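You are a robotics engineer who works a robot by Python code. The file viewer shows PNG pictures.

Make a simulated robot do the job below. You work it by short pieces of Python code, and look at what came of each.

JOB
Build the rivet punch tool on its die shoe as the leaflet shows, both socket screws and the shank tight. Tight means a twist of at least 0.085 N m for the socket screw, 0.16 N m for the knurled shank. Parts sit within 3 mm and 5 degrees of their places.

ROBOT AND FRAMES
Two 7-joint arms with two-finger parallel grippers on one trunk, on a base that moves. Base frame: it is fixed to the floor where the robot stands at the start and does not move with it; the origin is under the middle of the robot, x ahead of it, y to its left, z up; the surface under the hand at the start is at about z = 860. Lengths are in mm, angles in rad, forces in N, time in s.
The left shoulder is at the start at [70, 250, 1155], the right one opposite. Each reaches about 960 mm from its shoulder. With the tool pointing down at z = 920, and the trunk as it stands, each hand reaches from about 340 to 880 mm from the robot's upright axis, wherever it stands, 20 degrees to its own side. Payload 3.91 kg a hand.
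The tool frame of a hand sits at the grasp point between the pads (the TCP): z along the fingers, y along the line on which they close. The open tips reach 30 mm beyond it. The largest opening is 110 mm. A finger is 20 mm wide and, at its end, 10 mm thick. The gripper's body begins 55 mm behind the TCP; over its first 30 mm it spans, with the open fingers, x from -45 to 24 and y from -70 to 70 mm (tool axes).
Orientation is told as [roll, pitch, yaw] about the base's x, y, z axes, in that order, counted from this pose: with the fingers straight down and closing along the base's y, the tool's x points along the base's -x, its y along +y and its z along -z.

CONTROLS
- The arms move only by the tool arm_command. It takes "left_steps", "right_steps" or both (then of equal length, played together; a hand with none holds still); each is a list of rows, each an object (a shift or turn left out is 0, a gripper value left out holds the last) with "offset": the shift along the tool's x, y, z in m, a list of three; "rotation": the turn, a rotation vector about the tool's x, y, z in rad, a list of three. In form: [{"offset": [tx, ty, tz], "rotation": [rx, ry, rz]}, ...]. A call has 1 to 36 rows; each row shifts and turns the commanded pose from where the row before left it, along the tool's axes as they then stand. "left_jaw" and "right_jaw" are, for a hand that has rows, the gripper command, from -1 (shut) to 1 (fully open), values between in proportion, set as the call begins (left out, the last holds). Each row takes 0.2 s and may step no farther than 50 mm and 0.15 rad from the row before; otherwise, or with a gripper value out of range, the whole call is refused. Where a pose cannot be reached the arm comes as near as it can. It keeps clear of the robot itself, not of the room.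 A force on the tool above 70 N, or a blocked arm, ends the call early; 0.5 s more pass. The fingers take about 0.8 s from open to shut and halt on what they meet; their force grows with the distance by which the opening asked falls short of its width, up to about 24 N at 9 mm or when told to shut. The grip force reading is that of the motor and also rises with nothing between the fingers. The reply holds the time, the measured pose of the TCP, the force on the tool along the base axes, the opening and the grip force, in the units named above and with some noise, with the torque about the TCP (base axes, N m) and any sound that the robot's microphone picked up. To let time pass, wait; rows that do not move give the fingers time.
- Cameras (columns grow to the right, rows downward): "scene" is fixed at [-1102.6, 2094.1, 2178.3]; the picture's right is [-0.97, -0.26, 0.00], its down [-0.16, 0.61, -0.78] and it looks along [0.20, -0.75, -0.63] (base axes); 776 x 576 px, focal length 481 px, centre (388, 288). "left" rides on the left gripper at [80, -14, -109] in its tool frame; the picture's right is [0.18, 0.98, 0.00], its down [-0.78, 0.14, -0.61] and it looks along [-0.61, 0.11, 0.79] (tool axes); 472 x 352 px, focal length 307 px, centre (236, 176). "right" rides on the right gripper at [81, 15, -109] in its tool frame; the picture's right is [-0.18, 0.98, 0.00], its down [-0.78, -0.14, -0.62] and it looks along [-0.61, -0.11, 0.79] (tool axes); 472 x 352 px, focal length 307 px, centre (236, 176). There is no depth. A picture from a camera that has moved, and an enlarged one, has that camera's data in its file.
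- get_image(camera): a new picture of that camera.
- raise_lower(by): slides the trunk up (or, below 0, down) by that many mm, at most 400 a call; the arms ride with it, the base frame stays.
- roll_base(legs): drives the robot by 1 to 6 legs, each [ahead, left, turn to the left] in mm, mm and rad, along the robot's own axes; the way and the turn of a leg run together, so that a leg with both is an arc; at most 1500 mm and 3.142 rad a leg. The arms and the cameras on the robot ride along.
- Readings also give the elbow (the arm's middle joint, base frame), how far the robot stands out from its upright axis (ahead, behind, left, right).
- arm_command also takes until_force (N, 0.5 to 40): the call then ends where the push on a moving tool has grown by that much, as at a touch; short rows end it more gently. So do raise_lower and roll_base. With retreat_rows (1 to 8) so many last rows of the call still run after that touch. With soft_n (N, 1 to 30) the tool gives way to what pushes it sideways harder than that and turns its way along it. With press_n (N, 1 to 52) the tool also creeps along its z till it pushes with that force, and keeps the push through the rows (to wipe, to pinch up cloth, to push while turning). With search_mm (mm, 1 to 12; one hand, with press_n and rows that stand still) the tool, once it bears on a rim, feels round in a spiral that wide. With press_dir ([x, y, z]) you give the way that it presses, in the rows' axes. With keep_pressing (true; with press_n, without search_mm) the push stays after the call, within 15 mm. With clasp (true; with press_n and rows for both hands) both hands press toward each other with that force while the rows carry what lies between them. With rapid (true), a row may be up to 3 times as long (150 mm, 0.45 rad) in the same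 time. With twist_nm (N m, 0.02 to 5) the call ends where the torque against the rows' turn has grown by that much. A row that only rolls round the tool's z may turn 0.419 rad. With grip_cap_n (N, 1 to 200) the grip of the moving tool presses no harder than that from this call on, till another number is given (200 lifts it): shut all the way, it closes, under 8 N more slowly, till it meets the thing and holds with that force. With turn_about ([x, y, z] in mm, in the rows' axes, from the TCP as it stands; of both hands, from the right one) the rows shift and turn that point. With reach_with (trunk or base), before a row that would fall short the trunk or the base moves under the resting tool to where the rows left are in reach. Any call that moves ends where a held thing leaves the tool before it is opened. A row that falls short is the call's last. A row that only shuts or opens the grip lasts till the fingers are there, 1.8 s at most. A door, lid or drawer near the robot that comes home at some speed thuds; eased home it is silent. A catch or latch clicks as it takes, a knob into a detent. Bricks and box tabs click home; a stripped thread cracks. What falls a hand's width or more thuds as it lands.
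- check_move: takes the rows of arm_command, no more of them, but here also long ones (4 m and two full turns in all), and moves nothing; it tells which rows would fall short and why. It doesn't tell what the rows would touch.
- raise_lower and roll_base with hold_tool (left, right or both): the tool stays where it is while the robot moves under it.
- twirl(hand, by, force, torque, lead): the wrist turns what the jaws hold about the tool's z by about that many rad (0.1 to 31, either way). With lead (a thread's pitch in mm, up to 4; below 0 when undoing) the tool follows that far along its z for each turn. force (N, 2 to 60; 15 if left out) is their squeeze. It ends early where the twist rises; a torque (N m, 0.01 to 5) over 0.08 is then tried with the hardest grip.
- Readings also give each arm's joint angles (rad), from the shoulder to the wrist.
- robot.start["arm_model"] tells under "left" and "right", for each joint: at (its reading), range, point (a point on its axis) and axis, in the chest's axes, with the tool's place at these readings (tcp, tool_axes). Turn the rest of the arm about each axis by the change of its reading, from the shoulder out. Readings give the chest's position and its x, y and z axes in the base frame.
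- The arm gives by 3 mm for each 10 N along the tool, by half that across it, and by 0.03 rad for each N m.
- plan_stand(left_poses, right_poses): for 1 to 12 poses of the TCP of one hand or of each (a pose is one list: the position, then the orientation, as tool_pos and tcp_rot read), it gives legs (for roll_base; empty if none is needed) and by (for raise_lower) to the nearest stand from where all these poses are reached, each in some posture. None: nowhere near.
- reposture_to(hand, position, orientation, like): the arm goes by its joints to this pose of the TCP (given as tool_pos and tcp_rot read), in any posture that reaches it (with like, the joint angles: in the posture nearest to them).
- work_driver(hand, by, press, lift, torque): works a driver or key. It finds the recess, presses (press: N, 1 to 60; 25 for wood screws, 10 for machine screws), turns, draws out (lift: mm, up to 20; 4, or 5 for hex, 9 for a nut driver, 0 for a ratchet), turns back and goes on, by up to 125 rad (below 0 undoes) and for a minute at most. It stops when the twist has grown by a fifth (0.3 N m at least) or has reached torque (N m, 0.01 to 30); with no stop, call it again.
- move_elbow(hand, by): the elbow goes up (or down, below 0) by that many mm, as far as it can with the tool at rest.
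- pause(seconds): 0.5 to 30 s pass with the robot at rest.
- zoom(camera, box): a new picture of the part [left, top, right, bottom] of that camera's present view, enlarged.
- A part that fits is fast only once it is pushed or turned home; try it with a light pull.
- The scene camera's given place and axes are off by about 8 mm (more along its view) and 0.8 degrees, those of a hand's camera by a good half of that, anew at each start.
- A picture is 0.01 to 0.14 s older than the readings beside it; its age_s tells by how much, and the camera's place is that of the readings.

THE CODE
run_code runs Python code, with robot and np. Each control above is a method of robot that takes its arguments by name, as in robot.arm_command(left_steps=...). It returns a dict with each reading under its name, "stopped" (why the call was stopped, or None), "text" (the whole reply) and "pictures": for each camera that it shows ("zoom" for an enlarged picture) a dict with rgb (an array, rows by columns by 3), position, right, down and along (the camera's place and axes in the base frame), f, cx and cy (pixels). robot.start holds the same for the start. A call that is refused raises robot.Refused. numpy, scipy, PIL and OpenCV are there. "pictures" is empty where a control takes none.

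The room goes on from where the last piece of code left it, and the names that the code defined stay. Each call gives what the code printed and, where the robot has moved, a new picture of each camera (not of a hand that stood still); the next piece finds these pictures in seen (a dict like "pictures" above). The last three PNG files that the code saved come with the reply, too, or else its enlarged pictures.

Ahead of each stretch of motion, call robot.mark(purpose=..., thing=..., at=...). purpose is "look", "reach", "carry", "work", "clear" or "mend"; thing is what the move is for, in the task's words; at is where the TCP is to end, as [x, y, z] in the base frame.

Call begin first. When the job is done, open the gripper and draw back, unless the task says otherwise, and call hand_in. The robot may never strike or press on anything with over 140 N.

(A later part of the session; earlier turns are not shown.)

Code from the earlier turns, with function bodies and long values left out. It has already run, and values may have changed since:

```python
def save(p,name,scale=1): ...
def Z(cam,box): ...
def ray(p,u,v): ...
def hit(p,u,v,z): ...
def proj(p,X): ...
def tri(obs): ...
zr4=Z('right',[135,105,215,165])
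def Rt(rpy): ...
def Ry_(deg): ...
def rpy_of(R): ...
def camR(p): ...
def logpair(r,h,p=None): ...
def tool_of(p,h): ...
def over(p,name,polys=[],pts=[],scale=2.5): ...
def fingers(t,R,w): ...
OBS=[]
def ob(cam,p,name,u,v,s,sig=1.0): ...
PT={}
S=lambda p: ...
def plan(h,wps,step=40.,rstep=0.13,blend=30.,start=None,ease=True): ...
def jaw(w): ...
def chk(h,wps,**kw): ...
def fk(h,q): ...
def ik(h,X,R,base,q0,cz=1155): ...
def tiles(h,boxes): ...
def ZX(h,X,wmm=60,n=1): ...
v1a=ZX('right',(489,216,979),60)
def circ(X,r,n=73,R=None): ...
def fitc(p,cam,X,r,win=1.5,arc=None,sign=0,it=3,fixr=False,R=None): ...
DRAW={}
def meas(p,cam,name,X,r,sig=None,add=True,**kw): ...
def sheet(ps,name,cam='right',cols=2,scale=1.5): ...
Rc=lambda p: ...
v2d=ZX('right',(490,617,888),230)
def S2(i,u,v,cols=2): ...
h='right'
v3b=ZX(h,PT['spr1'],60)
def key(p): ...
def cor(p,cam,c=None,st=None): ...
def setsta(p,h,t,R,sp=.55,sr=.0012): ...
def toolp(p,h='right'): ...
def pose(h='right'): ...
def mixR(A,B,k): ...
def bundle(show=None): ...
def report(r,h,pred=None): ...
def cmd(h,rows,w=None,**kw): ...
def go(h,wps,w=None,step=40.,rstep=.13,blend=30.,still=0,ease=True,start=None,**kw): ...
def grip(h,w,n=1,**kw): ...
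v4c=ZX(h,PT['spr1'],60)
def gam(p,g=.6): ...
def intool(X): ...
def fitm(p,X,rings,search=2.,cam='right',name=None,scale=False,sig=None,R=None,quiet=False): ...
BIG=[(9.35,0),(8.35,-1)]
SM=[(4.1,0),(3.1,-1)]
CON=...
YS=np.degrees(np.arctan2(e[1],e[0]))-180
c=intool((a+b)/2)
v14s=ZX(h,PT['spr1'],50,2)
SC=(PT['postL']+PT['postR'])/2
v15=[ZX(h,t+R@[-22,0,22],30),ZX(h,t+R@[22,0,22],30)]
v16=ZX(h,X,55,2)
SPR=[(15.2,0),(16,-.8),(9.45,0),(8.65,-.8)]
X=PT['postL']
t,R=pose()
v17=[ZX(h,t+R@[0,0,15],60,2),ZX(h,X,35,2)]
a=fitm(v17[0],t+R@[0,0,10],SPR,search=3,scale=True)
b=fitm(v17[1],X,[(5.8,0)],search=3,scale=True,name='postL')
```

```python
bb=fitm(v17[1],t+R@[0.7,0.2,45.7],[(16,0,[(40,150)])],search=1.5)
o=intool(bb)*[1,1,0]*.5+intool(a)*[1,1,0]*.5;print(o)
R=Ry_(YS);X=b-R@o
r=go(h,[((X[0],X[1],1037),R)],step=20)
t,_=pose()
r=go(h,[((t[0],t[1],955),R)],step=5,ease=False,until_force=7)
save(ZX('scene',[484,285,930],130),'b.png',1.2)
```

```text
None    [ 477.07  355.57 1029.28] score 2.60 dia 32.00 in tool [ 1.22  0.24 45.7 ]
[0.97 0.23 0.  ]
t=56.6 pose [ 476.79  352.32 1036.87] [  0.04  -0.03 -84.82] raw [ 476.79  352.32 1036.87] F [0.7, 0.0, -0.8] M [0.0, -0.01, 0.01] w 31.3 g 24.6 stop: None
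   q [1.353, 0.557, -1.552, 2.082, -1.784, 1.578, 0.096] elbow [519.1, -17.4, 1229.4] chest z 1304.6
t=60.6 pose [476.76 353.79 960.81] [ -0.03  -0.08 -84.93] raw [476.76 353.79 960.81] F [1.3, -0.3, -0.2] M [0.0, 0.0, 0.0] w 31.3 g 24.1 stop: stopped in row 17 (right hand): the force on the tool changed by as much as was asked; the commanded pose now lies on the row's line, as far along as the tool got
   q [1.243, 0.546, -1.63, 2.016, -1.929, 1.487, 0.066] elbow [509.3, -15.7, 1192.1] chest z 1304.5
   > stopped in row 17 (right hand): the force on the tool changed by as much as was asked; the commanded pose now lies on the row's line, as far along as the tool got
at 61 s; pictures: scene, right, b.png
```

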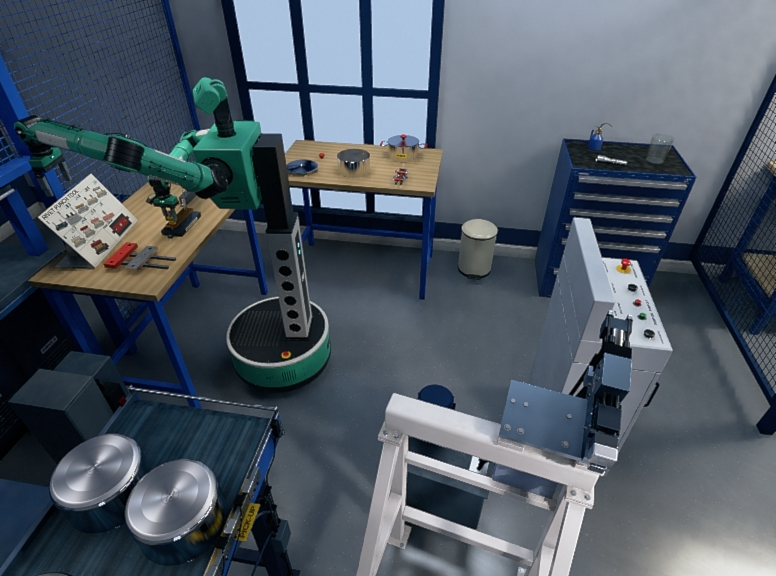

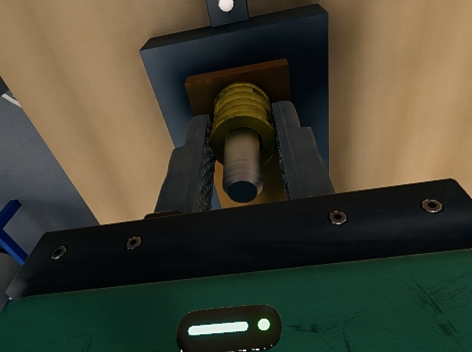

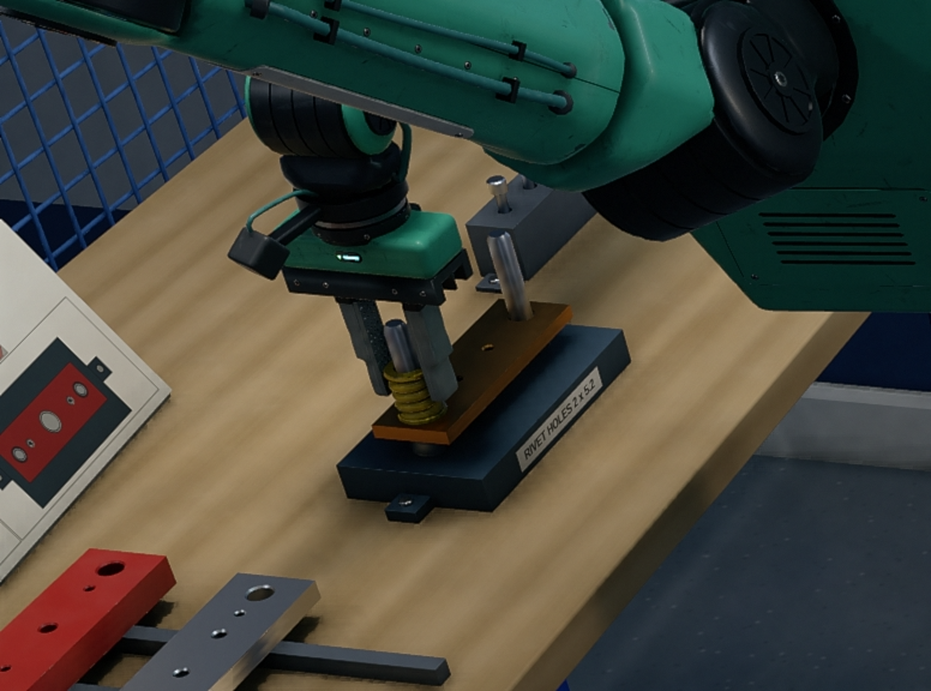

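```python
X=fitm(zr4,hit(Rc(zr4),538/2.5,540/2.5,896.5),SPR,scale=True,name='spr2')
robot.mark(purpose='clear',thing='first spring',at=[477,354,1035])
r=grip(h,56)
robot.mark(purpose='reach',thing='second spring',at=[float(X[0]),float(X[1]),906])
t,R=pose()
r=go(h,[((t[0],t[1],1050),Ry_(YS)),((X[0],X[1],1030),Ry_(YS)),((X[0],X[1],945),Ry_(YS))],blend=35,still=1)
DRAW.clear();v18=ZX(h,X,55,2);X=fitm(v18,X,SPR,search=4,scale=True,name='spr2');sheet([v18],'a.png')
```

```text
spr2    [ 607.86 -200.04  896.5 ] score 2.66 dia 30.43 in tool [-186.37 -158.11  355.37]
t=61.2 pose [476.39 354.03 960.7 ] [ -0.05  -0.09 -84.9 ] raw [476.08 354.23 960.61] F [0.2, -0.6, 0.1] M [-0.02, -0.01, -0.01] w 56.3 g 0.0 stop: None
   q [1.243, 0.545, -1.63, 2.014, -1.927, 1.489, 0.068] elbow [515.5, -12.3, 1189.8] chest z 1304.6
t=66.5 pose [ 606.38 -200.34  945.43] [ -0.07   0.04 -84.98] raw [ 605.82 -200.45  945.59] F [-1.0, 0.1, 0.3] M [-0.01, -0.03, 0.0] w 56.3 g 0.1 stop: None
   q [1.087, 1.51, -1.496, 1.578, -1.606, 1.159, -1.351] elbow [276.9, -281.6, 1288.3] chest z 1304.1
spr2    [ 607.26 -199.62  896.5 ] score 2.44 dia 30.34 in tool [ 0.6   1.01 48.93]
at 67 s; pictures: scene, right, a.png
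```

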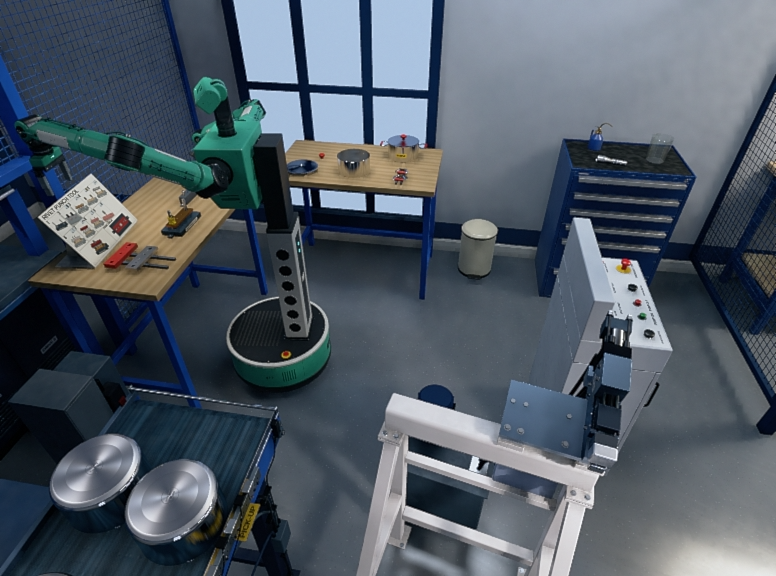

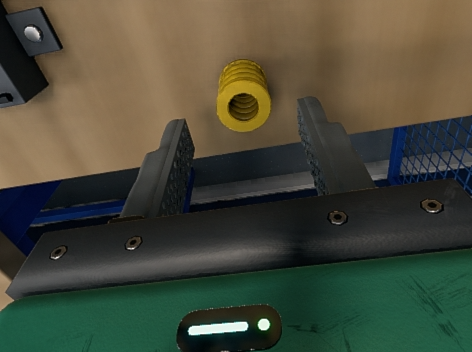

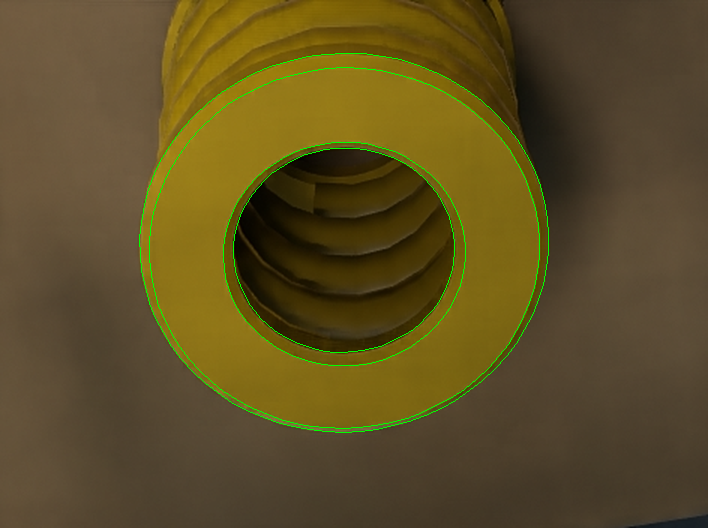

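```python
r=go(h,[((X[0],X[1],906.5),Ry_(YS))],w=46,step=20)
r=grip(h,0)
t,R=pose();X=PT['postR']
robot.mark(purpose='carry',thing='second spring',at=[float(X[0]),float(X[1]),960])
r=go(h,[((t[0],t[1],1030),Ry_(YS)),((X[0],X[1],1090),Ry_(YS)),((X[0],X[1],1070),Ry_(YS))],blend=60,still=1)
DRAW.clear();t,R=pose();v19=[ZX(h,t+R@[0,0,15],60,2),ZX(h,X,35,2)]
a=fitm(v19[0],t+R@[0,0,10],SPR,search=3,scale=True);bb=fitm(v19[1],a+R@[0,0,36.6],[(16,0,[(40,150)])],search=1.5);b=fitm(v19[1],X,[(5.8,0)],search=3,scale=True,name='postR');sheet(v19,'a.png')
```

```text
t=67.8 pose [ 607.7  -199.51  905.32] [  0.26   0.16 -84.86] raw [ 607.91 -199.46  904.75] F [-0.3, 0.1, -0.4] M [0.05, 0.01, 0.03] w 46.3 g 0.1 stop: None
   q [1.026, 1.466, -1.524, 1.531, -1.609, 1.066, -1.354] elbow [287.1, -278.6, 1276.9] chest z 1304.1
t=68.3 pose [ 607.81 -199.38  905.41] [  0.24   0.19 -84.87] raw [ 607.94 -199.24  905.5 ] F [0.1, 0.9, -0.1] M [0.03, 0.01, 0.04] w 30.6 g 24.0 stop: None
   q [1.028, 1.464, -1.522, 1.529, -1.609, 1.07, -1.354] elbow [286.3, -278.1, 1273.1] chest z 1304.1
t=72.6 pose [ 488.87  217.17 1069.59] [ -0.14  -0.09 -84.91] raw [ 488.73  217.74 1069.43] F [-0.2, 0.2, -0.5] M [-0.01, 0.01, -0.02] w 30.6 g 24.0 stop: None
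   q [1.285, 0.935, -1.379, 2.258, -1.728, 1.646, -0.124] elbow [453.8, -151.8, 1236.9] chest z 1304.2
None    [ 489.13  215.44 1059.59] score 2.17 dia 30.69 in tool [-1.72  0.13 10.  ]
None    [ 489.03  215.73 1022.99] score 2.67 dia 32.00 in tool [-1.37  0.15 46.6 ]
postR   [489.29 214.59 979.28] score 1.70 dia 11.36 in tool [-2.46  0.4  90.31]
at 73 s; pictures: scene, right, a.png
```

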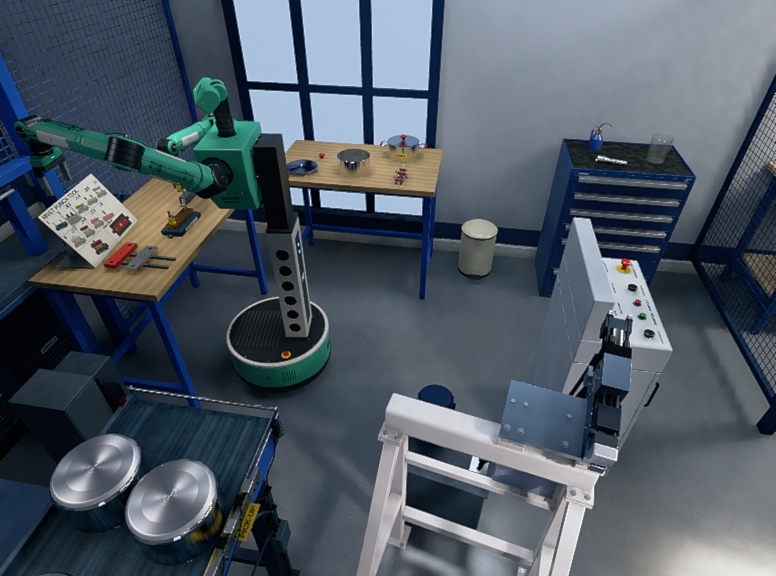

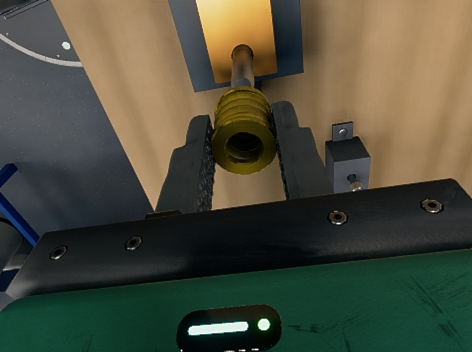

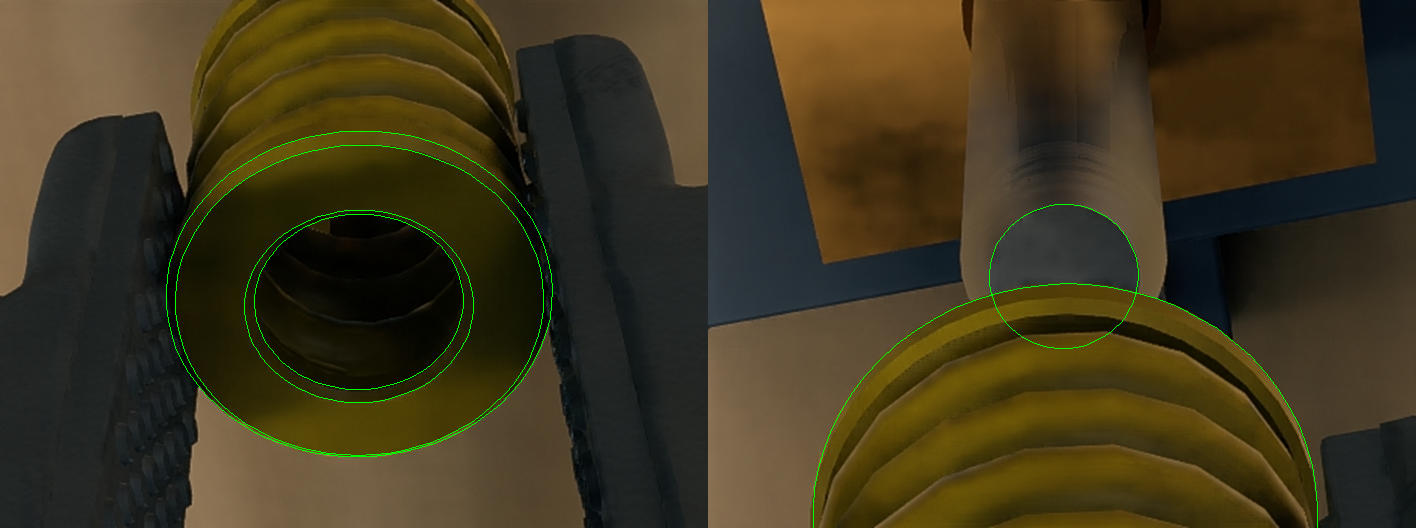

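```python
R=Ry_(YS);X=b-R@np.array([-.8,.2,0])
r=go(h,[((X[0],X[1],1030),R)],step=20)
t,_=pose();X=(X+t)/2
r=go(h,[((X[0],X[1],1026),R),((X[0],X[1],954),R)],step=5,blend=1,ease=False,until_force=7)
save(ZX('scene',[484,285,930],130),'b.png',1.2)
```

```text
t=73.8 pose [ 489.49  214.92 1028.76] [  0.18   0.02 -84.89] raw [ 489.71  214.71 1028.17] F [0.9, 0.0, -0.8] M [0.01, 0.02, -0.02] w 30.6 g 23.4 stop: None
   q [1.211, 0.941, -1.421, 2.241, -1.831, 1.587, -0.143] elbow [448.7, -154.4, 1217.5] chest z 1304.2
t=77.5 pose [488.92 215.04 959.62] [  0.29   0.06 -84.8 ] raw [488.92 215.04 959.62] F [0.0, 3.0, -0.7] M [0.05, 0.02, 0.0] w 30.8 g 24.3 stop: stopped in row 15 (right hand): the force on the tool changed by as much as was asked; the commanded pose now lies on the row's line, as far along as the tool got
   q [1.112, 0.925, -1.504, 2.178, -1.977, 1.478, -0.166] elbow [439.0, -150.6, 1193.6] chest z 1303.6
   > stopped in row 15 (right hand): the force on the tool changed by as much as was asked; the commanded pose now lies on the row's line, as far along as the tool got
at 78 s; pictures: scene, right, b.png
```

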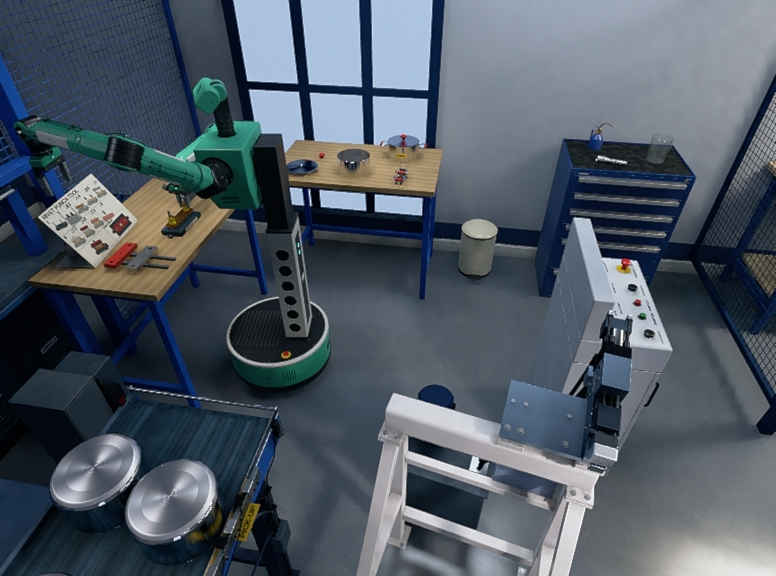

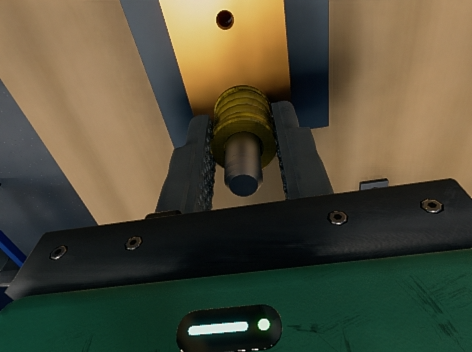

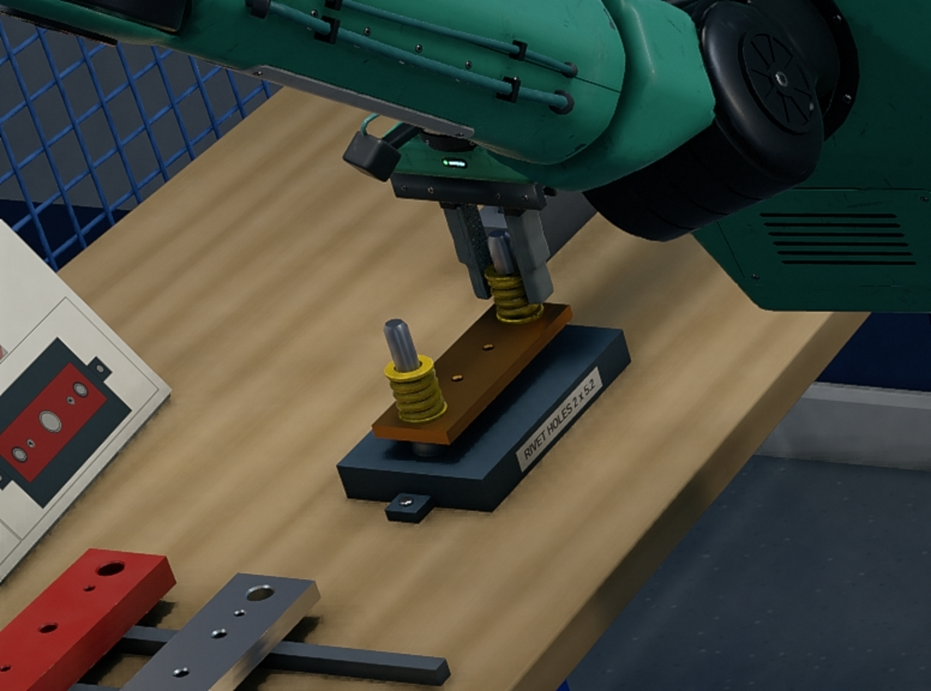

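```python
C=(PT['stL']+PT['stR'])/2;e=PT['stL']-PT['stR'];YP=np.degrees(np.arctan2(e[1],e[0]))-180;u=e/np.linalg.norm(e);print(C,YP)
robot.mark(purpose='clear',thing='second spring',at=[489,215,1035])
r=grip(h,56)
robot.mark(purpose='reach',thing='steel punch holder plate',at=[float(C[0]),float(C[1]),898])
t,R=pose()
r=go(h,[((t[0],t[1],1045),Ry_(YS)),((C[0],C[1],1035),Ry_(YP)),((C[0],C[1],960),Ry_(YP))],w=78,blend=35,still=1)
DRAW.clear();v20=[ZX(h,C-70*u,45,2),ZX(h,C-35*u,45,2),ZX(h,C+22*u,35,2),ZX(h,PT['redR'],45,2),ZX(h,PT['redC'],45,2)]
PH=[(5.25,0),(4.25,-1)];TH=[(3.75,0),(2.75,-1)]
fitm(v20[0],C-70*u,BIG,search=3,scale=True,name='stR');fitm(v20[1],C-22*u,PH,search=3,scale=True,name='stpR');fitm(v20[1],C-46*u,TH,search=3,scale=True,name='sttR');fitm(v20[2],C+22*u,PH,search=3,scale=True,name='stpL')
fitm(v20[3],PT['redR'],BIG,search=3,scale=True,name='redR');fitm(v20[4],PT['redC'],[(6.3,0),(5.3,-1)],search=3,scale=True,name='redC')
for n,s_,g in [('stR',-70,BIG),('sttR',-46,TH),('stpR',-22,PH),('stpL',22,PH),('sttL',46,TH),('stL',70,BIG)]: fitm(v2d,C+s_*u,g,search=1.5,scale=True,name=n)
sheet(v20+[v2d],'a.png')
```

```text
[473.45 614.86 887.46] -84.92776791052252
t=78.1 pose [488.86 213.72 959.44] [ -0.03   0.02 -84.81] raw [488.8  212.63 959.29] F [0.2, 0.7, -0.1] M [-0.01, 0.01, -0.02] w 55.2 g 0.1 stop: None
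   q [1.112, 0.927, -1.503, 2.173, -1.965, 1.48, -0.173] elbow [436.4, -151.0, 1193.2] chest z 1304.2
t=81.9 pose [475.35 616.11 958.59] [  0.01  -0.06 -85.35] raw [475.35 616.11 958.59] F [0.2, 0.2, 0.1] M [-0.01, -0.01, -0.02] w 77.4 g 0.1 stop: None
   q [1.227, -0.117, -1.56, 1.319, -1.92, 1.534, 0.021] elbow [490.9, 243.4, 1174.4] chest z 1305.2
stR     [480.13 546.27 887.45] score 2.53 dia 18.63 in tool [-69.93  -0.91  71.2 ]
stpR    [475.95 593.46 887.46] score 2.84 dia 10.55 in tool [-22.55  -1.25  71.15]
sttR    [478.04 569.75 887.46] score 3.11 dia 7.68 in tool [-46.36  -1.08  71.18]
stpL    [472.11 636.83 887.46] score 2.33 dia 10.58 in tool [20.99 -1.56 71.11]
redR    [583.77 555.31 895.11] score 1.59 dia 18.40 in tool [-69.34 103.13  63.56]
redC    [577.59 624.26 895.1 ] score 2.36 dia 12.35 in tool [ -0.11 102.55  63.5 ]
stR     [479.59 545.11 887.45] score 3.26 dia 18.85 in tool [-79.91 154.46 364.16]
sttR    [477.35 568.92 887.46] score 3.86 dia 6.53 in tool [-83.22 178.15 364.11]
stpR    [475.19 592.41 887.46] score 3.79 dia 9.03 in tool [-86.54 201.5  364.06]
stpL    [471.33 635.96 887.46] score 3.81 dia 9.11 in tool [-92.82 244.77 363.97]
sttL    [469.25 660.09 887.46] score 3.87 dia 6.30 in tool [-96.37 268.72 363.92]
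stL     [467.28 684.09 887.46] score 3.24 dia 18.65 in tool [-99.99 292.53 363.86]
at 82 s; pictures: scene, right, a.png
```

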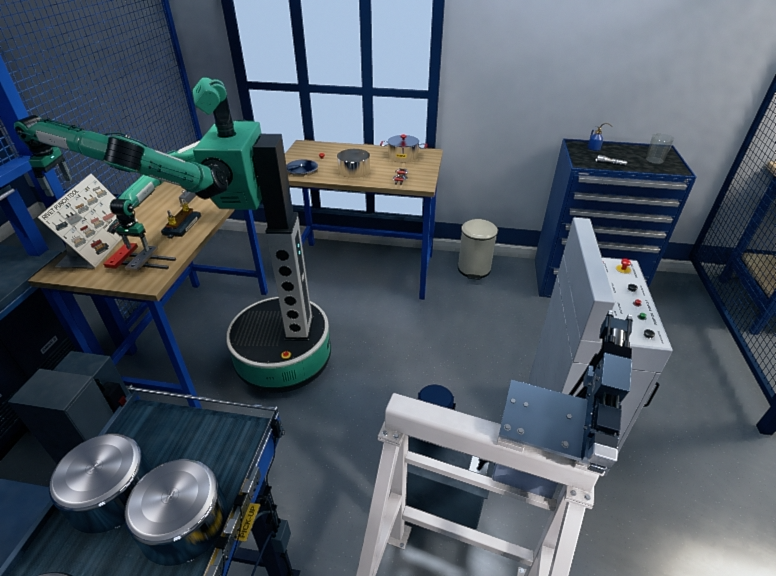

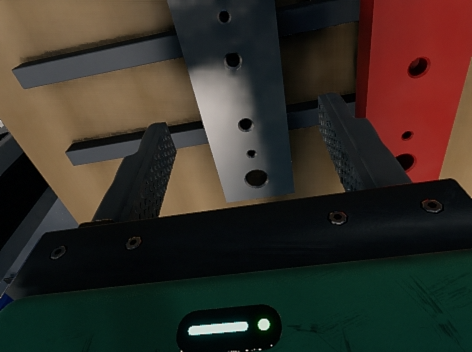

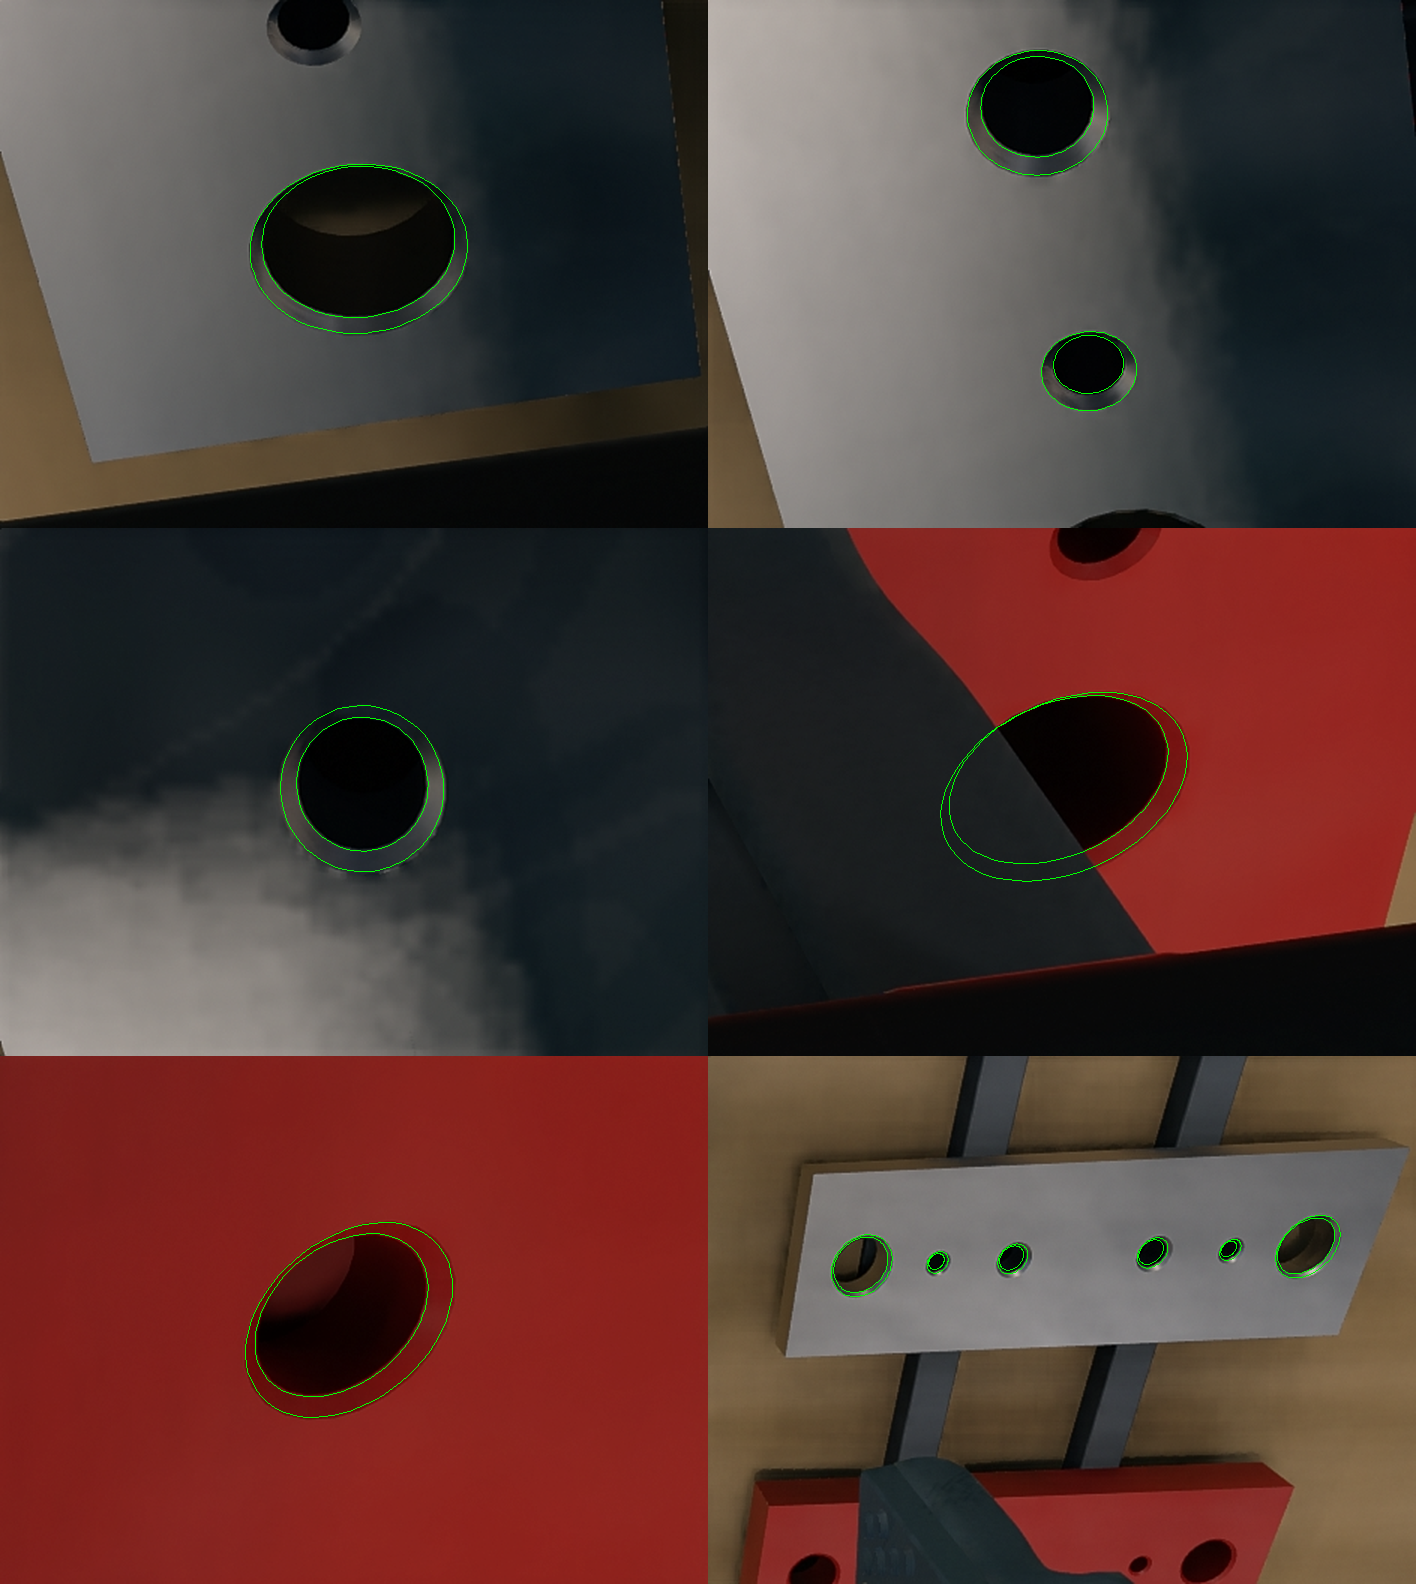

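```python
PH=[(5.35,0),(4.35,-1)];TH=[(3.9,0),(2.9,-1)]
OBS[:]=[o for o in OBS if not(o[1] is v2d and o[2].startswith('stt'))]
OBS[:]=[o for o in OBS if not(o[1] is v2d and o[2].startswith('stp'))]
ob('right',v2d,'stpR',511,339,2.5);ob('right',v2d,'stpL',744,329,2.5)
CON+=[(('stR','stpR','stpL'),lambda a,b,c:np.r_[a[2]-b[2],a[2]-c[2]]/.1),(('stR','stpL','brownN','brownf'),lambda a,b,c,d:(np.linalg.norm(a-b)-np.linalg.norm(c-d))/.15),(('stR','stL','postR','postL'),lambda a,b,c,d:(np.linalg.norm(a-b)-np.linalg.norm((c-d)[:2]))/.1)]
bundle(['stR','stpR','stpL','stL','redC','postL','postR'])
C=(PT['stpL']+PT['stpR'])/2;e=PT['stpL']-PT['stR'];YP=np.degrees(np.arctan2(e[1],e[0]))-180;print(C,YP,np.linalg.norm(e),pose()[0],intool(C))
r=go(h,[((C[0],C[1],897.5),Ry_(YP))],w=68,step=22,still=1)
DRAW.clear();v21=[ZX(h,PT['stpR'],30),ZX(h,PT['stpL'],30)]
a=fitm(v21[0],PT['stpR'],PH,search=3,scale=True,name='stpR');b=fitm(v21[1],PT['stpL'],PH,search=3,scale=True,name='stpL')
c=intool((a+b)/2);print('centre in tool',c)
if np.linalg.norm(c[:2])<2 and abs(r['right_force'][2])<3:
    r=grip(h,0)
    t,R=pose();SC=(PT['postL']+PT['postR'])/2
    robot.mark(purpose='carry',thing='steel punch holder plate',at=[float(SC[0]),float(SC[1]),976])
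    r=go(h,[((t[0],t[1],1045),Ry_(YP)),((SC[0],SC[1],1055),Ry_(YS)),((SC[0],SC[1],1023),Ry_(YS))],step=30,blend=70,still=2)
    t,R=pose()
    v22=[ZX(h,t+R@(c+[-22,0,0]),30),ZX(h,t+R@(c+[22,0,0]),30)]
    a=fitm(v22[0],t+R@(c+[-22,0,0]),PH,search=3,scale=True);b=fitm(v22[1],t+R@(c+[22,0,0]),PH,search=3,scale=True)
    sheet(v21+v22,'a.png',scale=1)
    save(ZX('scene',[484,285,950],130),'b.png',1.2)
```

```text
right [-2.54  5.73 -0.87] [-0.17 -0.54  0.18] sd [0.28 0.33 0.47] [0.06 0.05 0.06] cost 79.0 dof 156
postL [476.85 354.79 984.98] sd [0.25 0.26 0.62] res r0.6 s0.3 r0.2 r0.1 r0.3
postR [489.19 215.66 979.39] sd [0.23 0.27 0.55] res s1.5 r0.2 r0.3 r0.2
redC [577.7  624.11 895.08] sd [0.48 0.42 0.71] res s0.9 l0.4 r0.1
stL [467.52 684.41 886.93] sd [0.46 0.45 0.64] res s0.8 r0.2
stR [479.84 545.31 886.92] sd [0.36 0.35 0.62] res s0.6 r0.6 r0.4
stpL [471.77 636.6  886.94] sd [0.42 0.4  0.63] res s0.5 r0.2 r0.6
stpR [475.64 592.93 886.94] sd [0.39 0.38 0.63] res s1.2 r0.2 r0.8
[473.7  614.76 886.94] -84.94772808134938 91.63934752571508 [475.06 616.25 959.2 ] [-1.27 -1.46 72.26]
t=83.9 pose [473.86 613.91 897.28] [ -0.02  -0.14 -84.84] raw [473.91 613.63 897.21] F [-0.2, -0.1, 0.3] M [-0.02, 0.03, -0.01] w 67.3 g 0.1 stop: None
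   q [1.154, -0.126, -1.623, 1.244, -1.969, 1.445, -0.021] elbow [480.7, 245.5, 1145.4] chest z 1305.2
stpR    [474.74 594.31 886.94] score 2.19 dia 10.37 in tool [-19.58  -0.88  10.39]
stpL    [470.8  637.54 886.94] score 2.15 dia 10.75 in tool [23.84 -0.92 10.29]
centre in tool [ 2.13 -0.9  10.34]
at 84 s; pictures: scene, right, 450_zoom.png, 452_zoom.png
```

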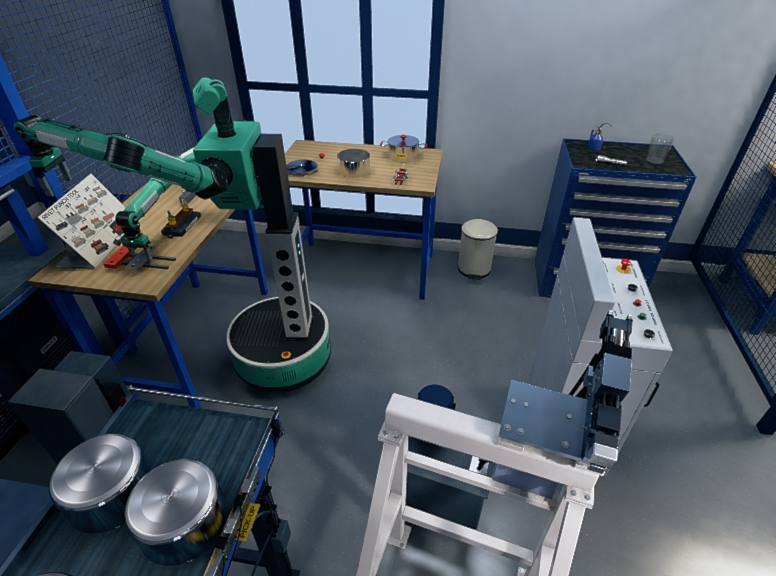

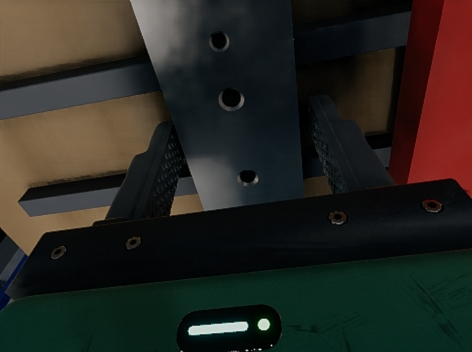

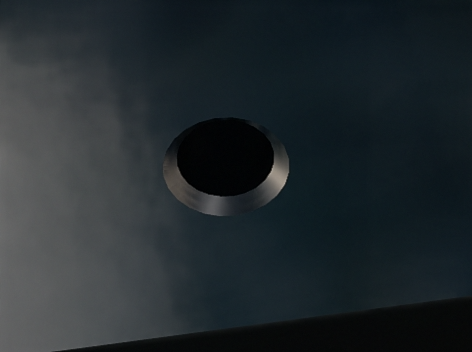

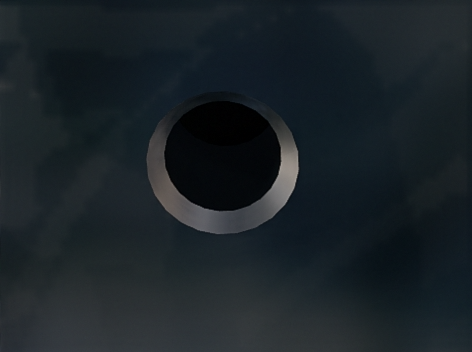

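```python
bundle(['stpR','stpL']);c=intool((PT['stpL']+PT['stpR'])/2);print(c)
r=grip(h,0)
t,R=pose();SC=(PT['postL']+PT['postR'])/2
robot.mark(purpose='carry',thing='steel punch holder plate',at=[float(SC[0]),float(SC[1]),976])
r=go(h,[((t[0],t[1],1045),Ry_(YP)),((SC[0],SC[1],1055),Ry_(YS)),((SC[0],SC[1],1024),Ry_(YS))],step=30,blend=70,still=2)
t,R=pose()
v22=[ZX(h,t+R@(c+[-22,0,0]),30),ZX(h,t+R@(c+[22,0,0]),30),ZX(h,t+R@(c+[46,0,0]),30),ZX(h,PT['shoeFR'],40)]
a=fitm(v22[0],t+R@(c+[-22,0,0]),PH,search=3,scale=True);b=fitm(v22[1],t+R@(c+[22,0,0]),PH,search=3,scale=True);fitm(v22[2],t+R@(c+[46,0,0]),TH,search=3,scale=True)
sheet(v22,'a.png',scale=1)
save(ZX('scene',[484,285,950],130),'b.png',1.2)
```

```text
right [-2.5   5.76 -0.95] [-0.17 -0.54  0.17] sd [0.28 0.33 0.47] [0.06 0.05 0.05] cost 85.7 dof 160
stpL [471.64 636.68 886.75] sd [0.38 0.36 0.58] res s0.6 r0.4 r0.6 r0.5
stpR [475.56 593.03 886.74] sd [0.35 0.35 0.58] res s1.3 r0.7 r0.7 r0.5
[ 1.55 -0.96 11.2 ]
t=84.8 pose [474.18 614.31 897.68] [ -0.12  -0.19 -84.84] raw [473.64 615.23 897.4 ] F [-0.9, 0.8, -0.2] M [-0.13, -0.25, 0.04] w 56.0 g 24.1 stop: None
   q [1.154, -0.129, -1.623, 1.239, -1.967, 1.445, -0.024] elbow [474.8, 244.1, 1141.3] chest z 1305.2
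t=88.8 pose [ 483.63  283.1  1020.17] [  0.26   0.09 -84.8 ] raw [ 483.63  283.1  1020.17] F [0.3, -0.5, -10.4] M [0.01, 0.01, -0.02] w 55.5 g 23.9 stop: None
   q [1.211, 0.744, -1.436, 2.173, -1.859, 1.623, -0.024] elbow [483.4, -86.9, 1199.5] chest z 1304.0
None    [ 485.79  261.52 1008.93] score 1.95 dia 10.76 in tool [-21.7    0.14  11.2 ]
None    [ 481.83  305.33 1009.  ] score 2.17 dia 10.88 in tool [22.29  0.17 11.2 ]
None    [ 479.64  329.37 1009.04] score 3.23 dia 7.79 in tool [46.42  0.17 11.2 ]
at 89 s; pictures: scene, right, a.png, b.png
```

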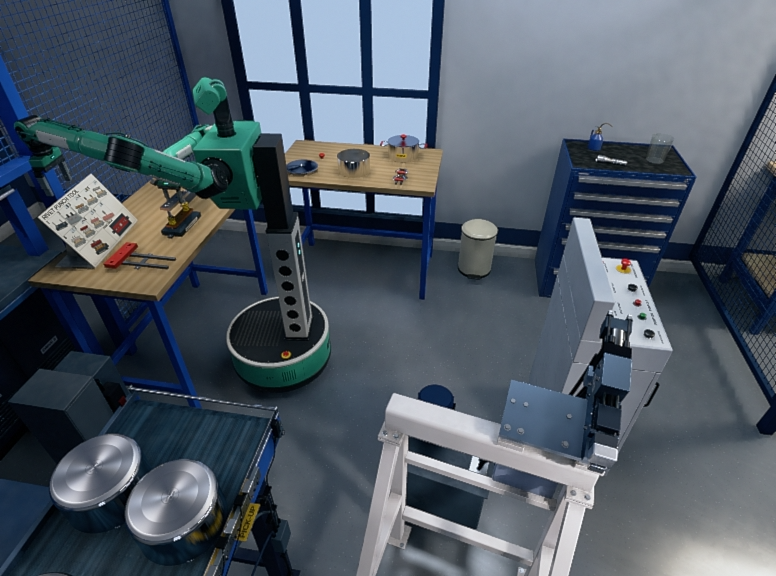

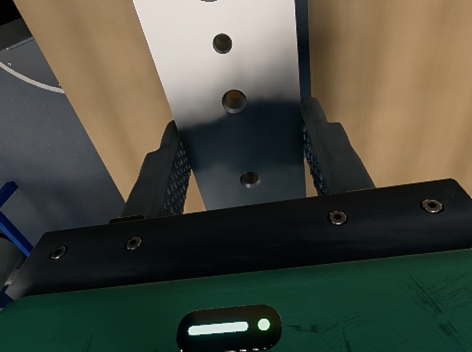

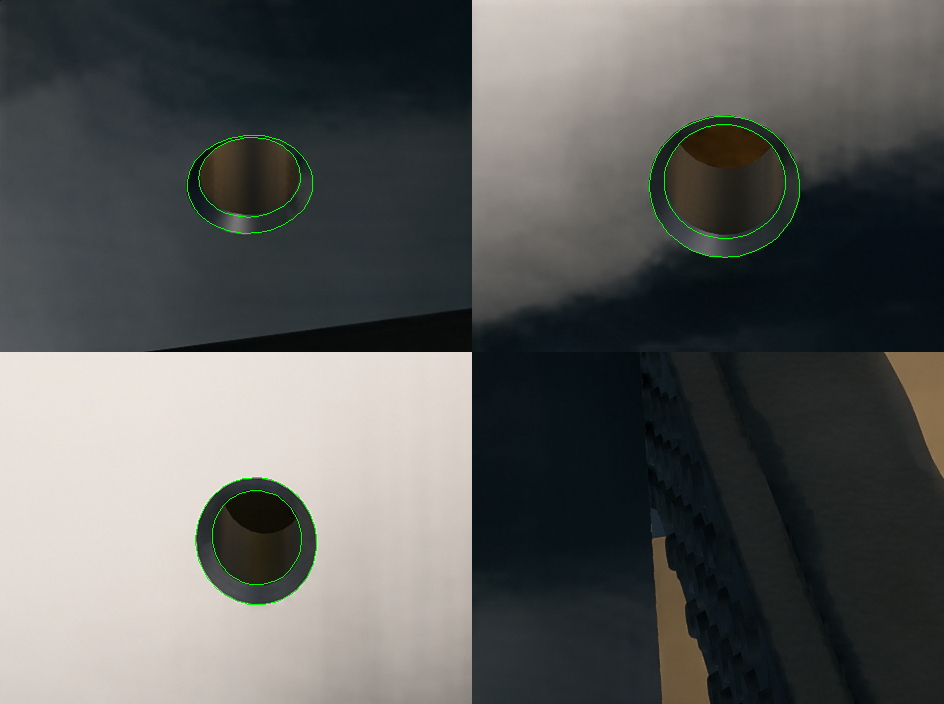

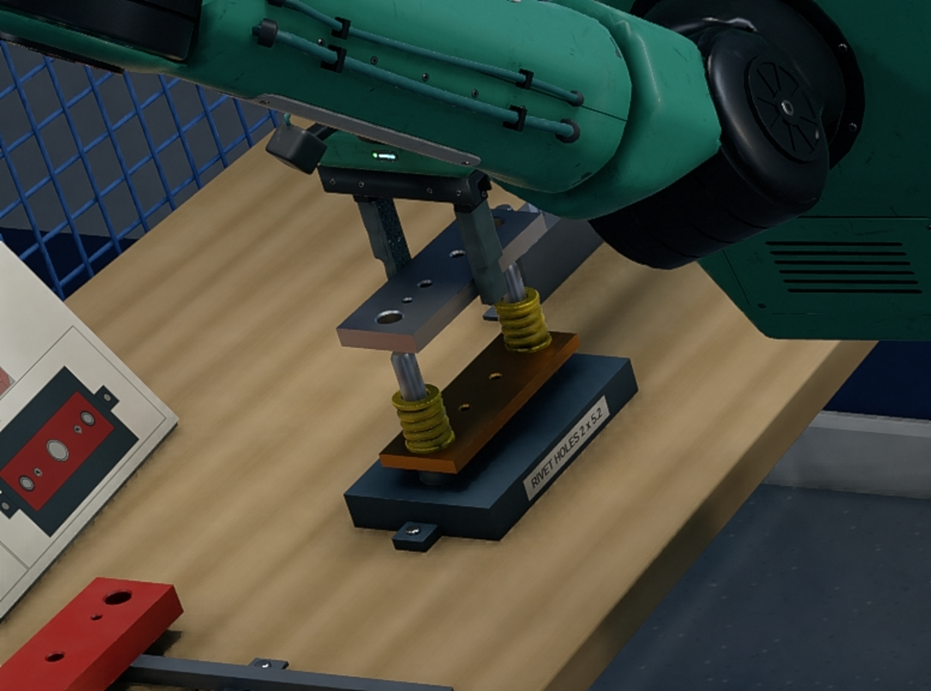

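```python
R=Ry_(YS);X=SC-R@np.array([.7,.15,0])
r=go(h,[((X[0],X[1],1013),R),((X[0],X[1],968),R)],step=5,blend=2,ease=False,until_force=10)
t,R=pose();DRAW.clear()
v23=[ZX(h,t+R@(c+[-22,0,0]),30),ZX(h,t+R@(c+[22,0,0]),30),ZX(h,t+R@(c+[46,0,0]),30)]
a=fitm(v23[0],t+R@(c+[-22,0,0]),PH,search=3,scale=True);b=fitm(v23[1],t+R@(c+[22,0,0]),PH,search=3,scale=True);fitm(v23[2],t+R@(c+[46,0,0]),TH,search=3,scale=True)
save(ZX('scene',[484,285,950],130),'b.png',1.2)
```

```text
t=91.7 pose [483.61 284.51 975.3 ] [ -0.06  -0.02 -84.79] raw [483.61 284.51 975.3 ] F [-1.3, -2.0, -9.6] M [-0.11, 0.02, -0.04] w 55.5 g 24.1 stop: stopped in row 11 (right hand): the force on the tool changed by as much as was asked; the commanded pose now lies on the row's line, as far along as the tool got
   q [1.141, 0.733, -1.485, 2.129, -1.951, 1.566, -0.045] elbow [474.5, -85.9, 1178.7] chest z 1303.9
   > stopped in row 11 (right hand): the force on the tool changed by as much as was asked; the commanded pose now lies on the row's line, as far along as the tool got
None    [485.68 263.03 964.11] score 1.97 dia 10.57 in tool [-21.58   0.12  11.2 ]
None    [481.81 306.78 964.1 ] score 2.23 dia 10.84 in tool [22.34  0.24 11.2 ]
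None    [479.61 330.8  964.09] score 3.42 dia 7.77 in tool [46.46  0.23 11.2 ]
at 92 s; pictures: scene, right, b.png
```

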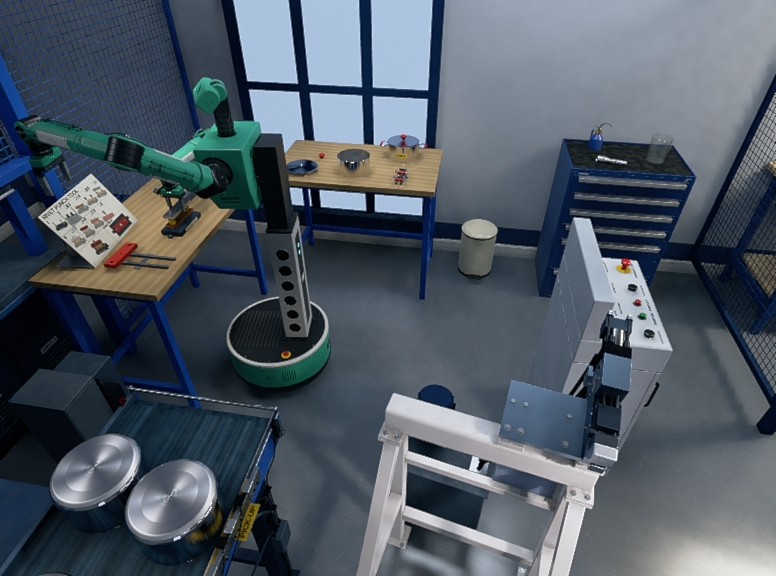

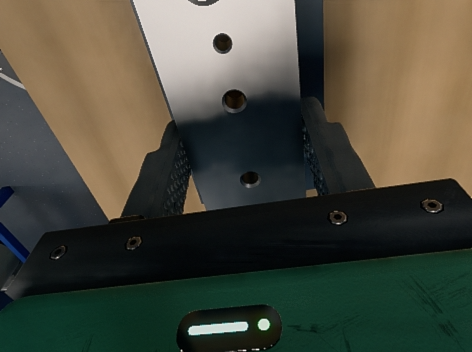

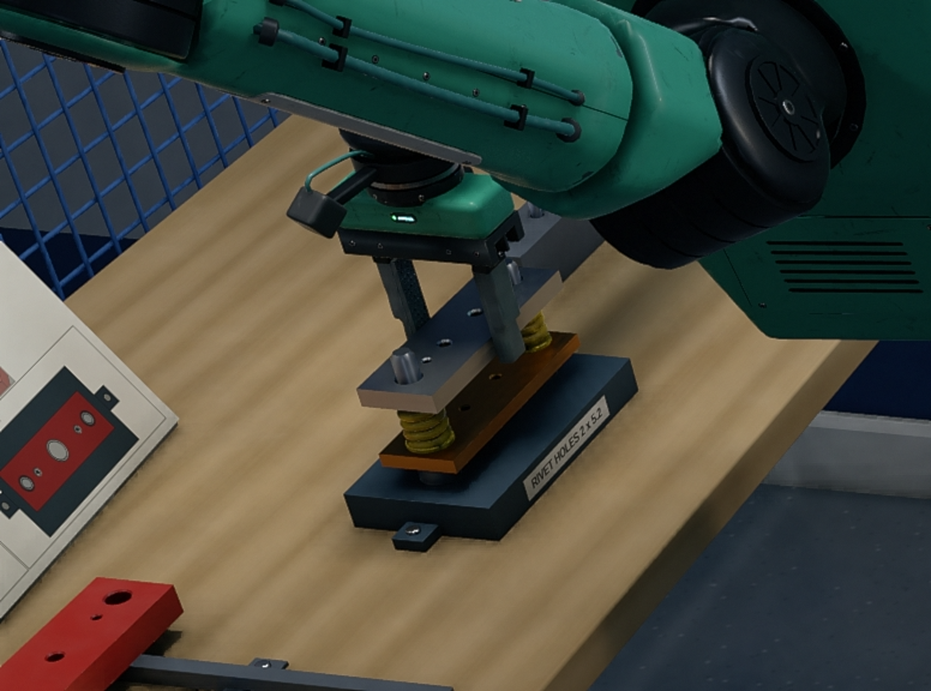

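```python
X=PT['punch1'];print(X,PT['punch2'],PT['rackFL'])
robot.mark(purpose='clear',thing='steel punch holder plate',at=[483,285,1020])
r=grip(h,70)
t,R=pose()
robot.mark(purpose='reach',thing='first punch',at=[float(X[0]),float(X[1]),954])
r=go(h,[((t[0],t[1],1030),Ry_(YS)),((560,240,1035),Ry_(YS)),((X[0],X[1],1030),Ry_(YS)),((X[0],X[1],990),Ry_(YS))],blend=25,still=1)
DRAW.clear();v24=[ZX(h,X-[0,0,12],45,3),ZX(h,PT['punch2']-[0,0,12],45,3),ZX(h,(609.5,-14,912),35,4)]
sheet([gam(p,.8) for p in v24],'a.png')
```

```text
[602.99  64.99 931.4 ] [606.6   25.07 931.31] [620.14  91.59 904.31]
t=92.8 pose [483.7  284.71 975.05] [ -0.08  -0.04 -84.79] raw [483.78 284.87 974.84] F [-0.5, 0.8, 0.3] M [-0.02, 0.02, 0.02] w 69.8 g 0.0 stop: None
   q [1.14, 0.733, -1.485, 2.126, -1.951, 1.564, -0.049] elbow [476.1, -87.7, 1174.4] chest z 1305.0
t=96.1 pose [600.83  66.91 988.25] [ -0.18   0.04 -85.26] raw [600.83  66.91 988.25] F [0.3, 0.6, 0.8] M [0.01, -0.02, -0.03] w 69.8 g 0.0 stop: None
   q [1.157, 1.19, -1.405, 1.929, -1.789, 1.419, -0.679] elbow [376.1, -225.2, 1238.1] chest z 1303.5
at 96 s; pictures: scene, right, a.png
```

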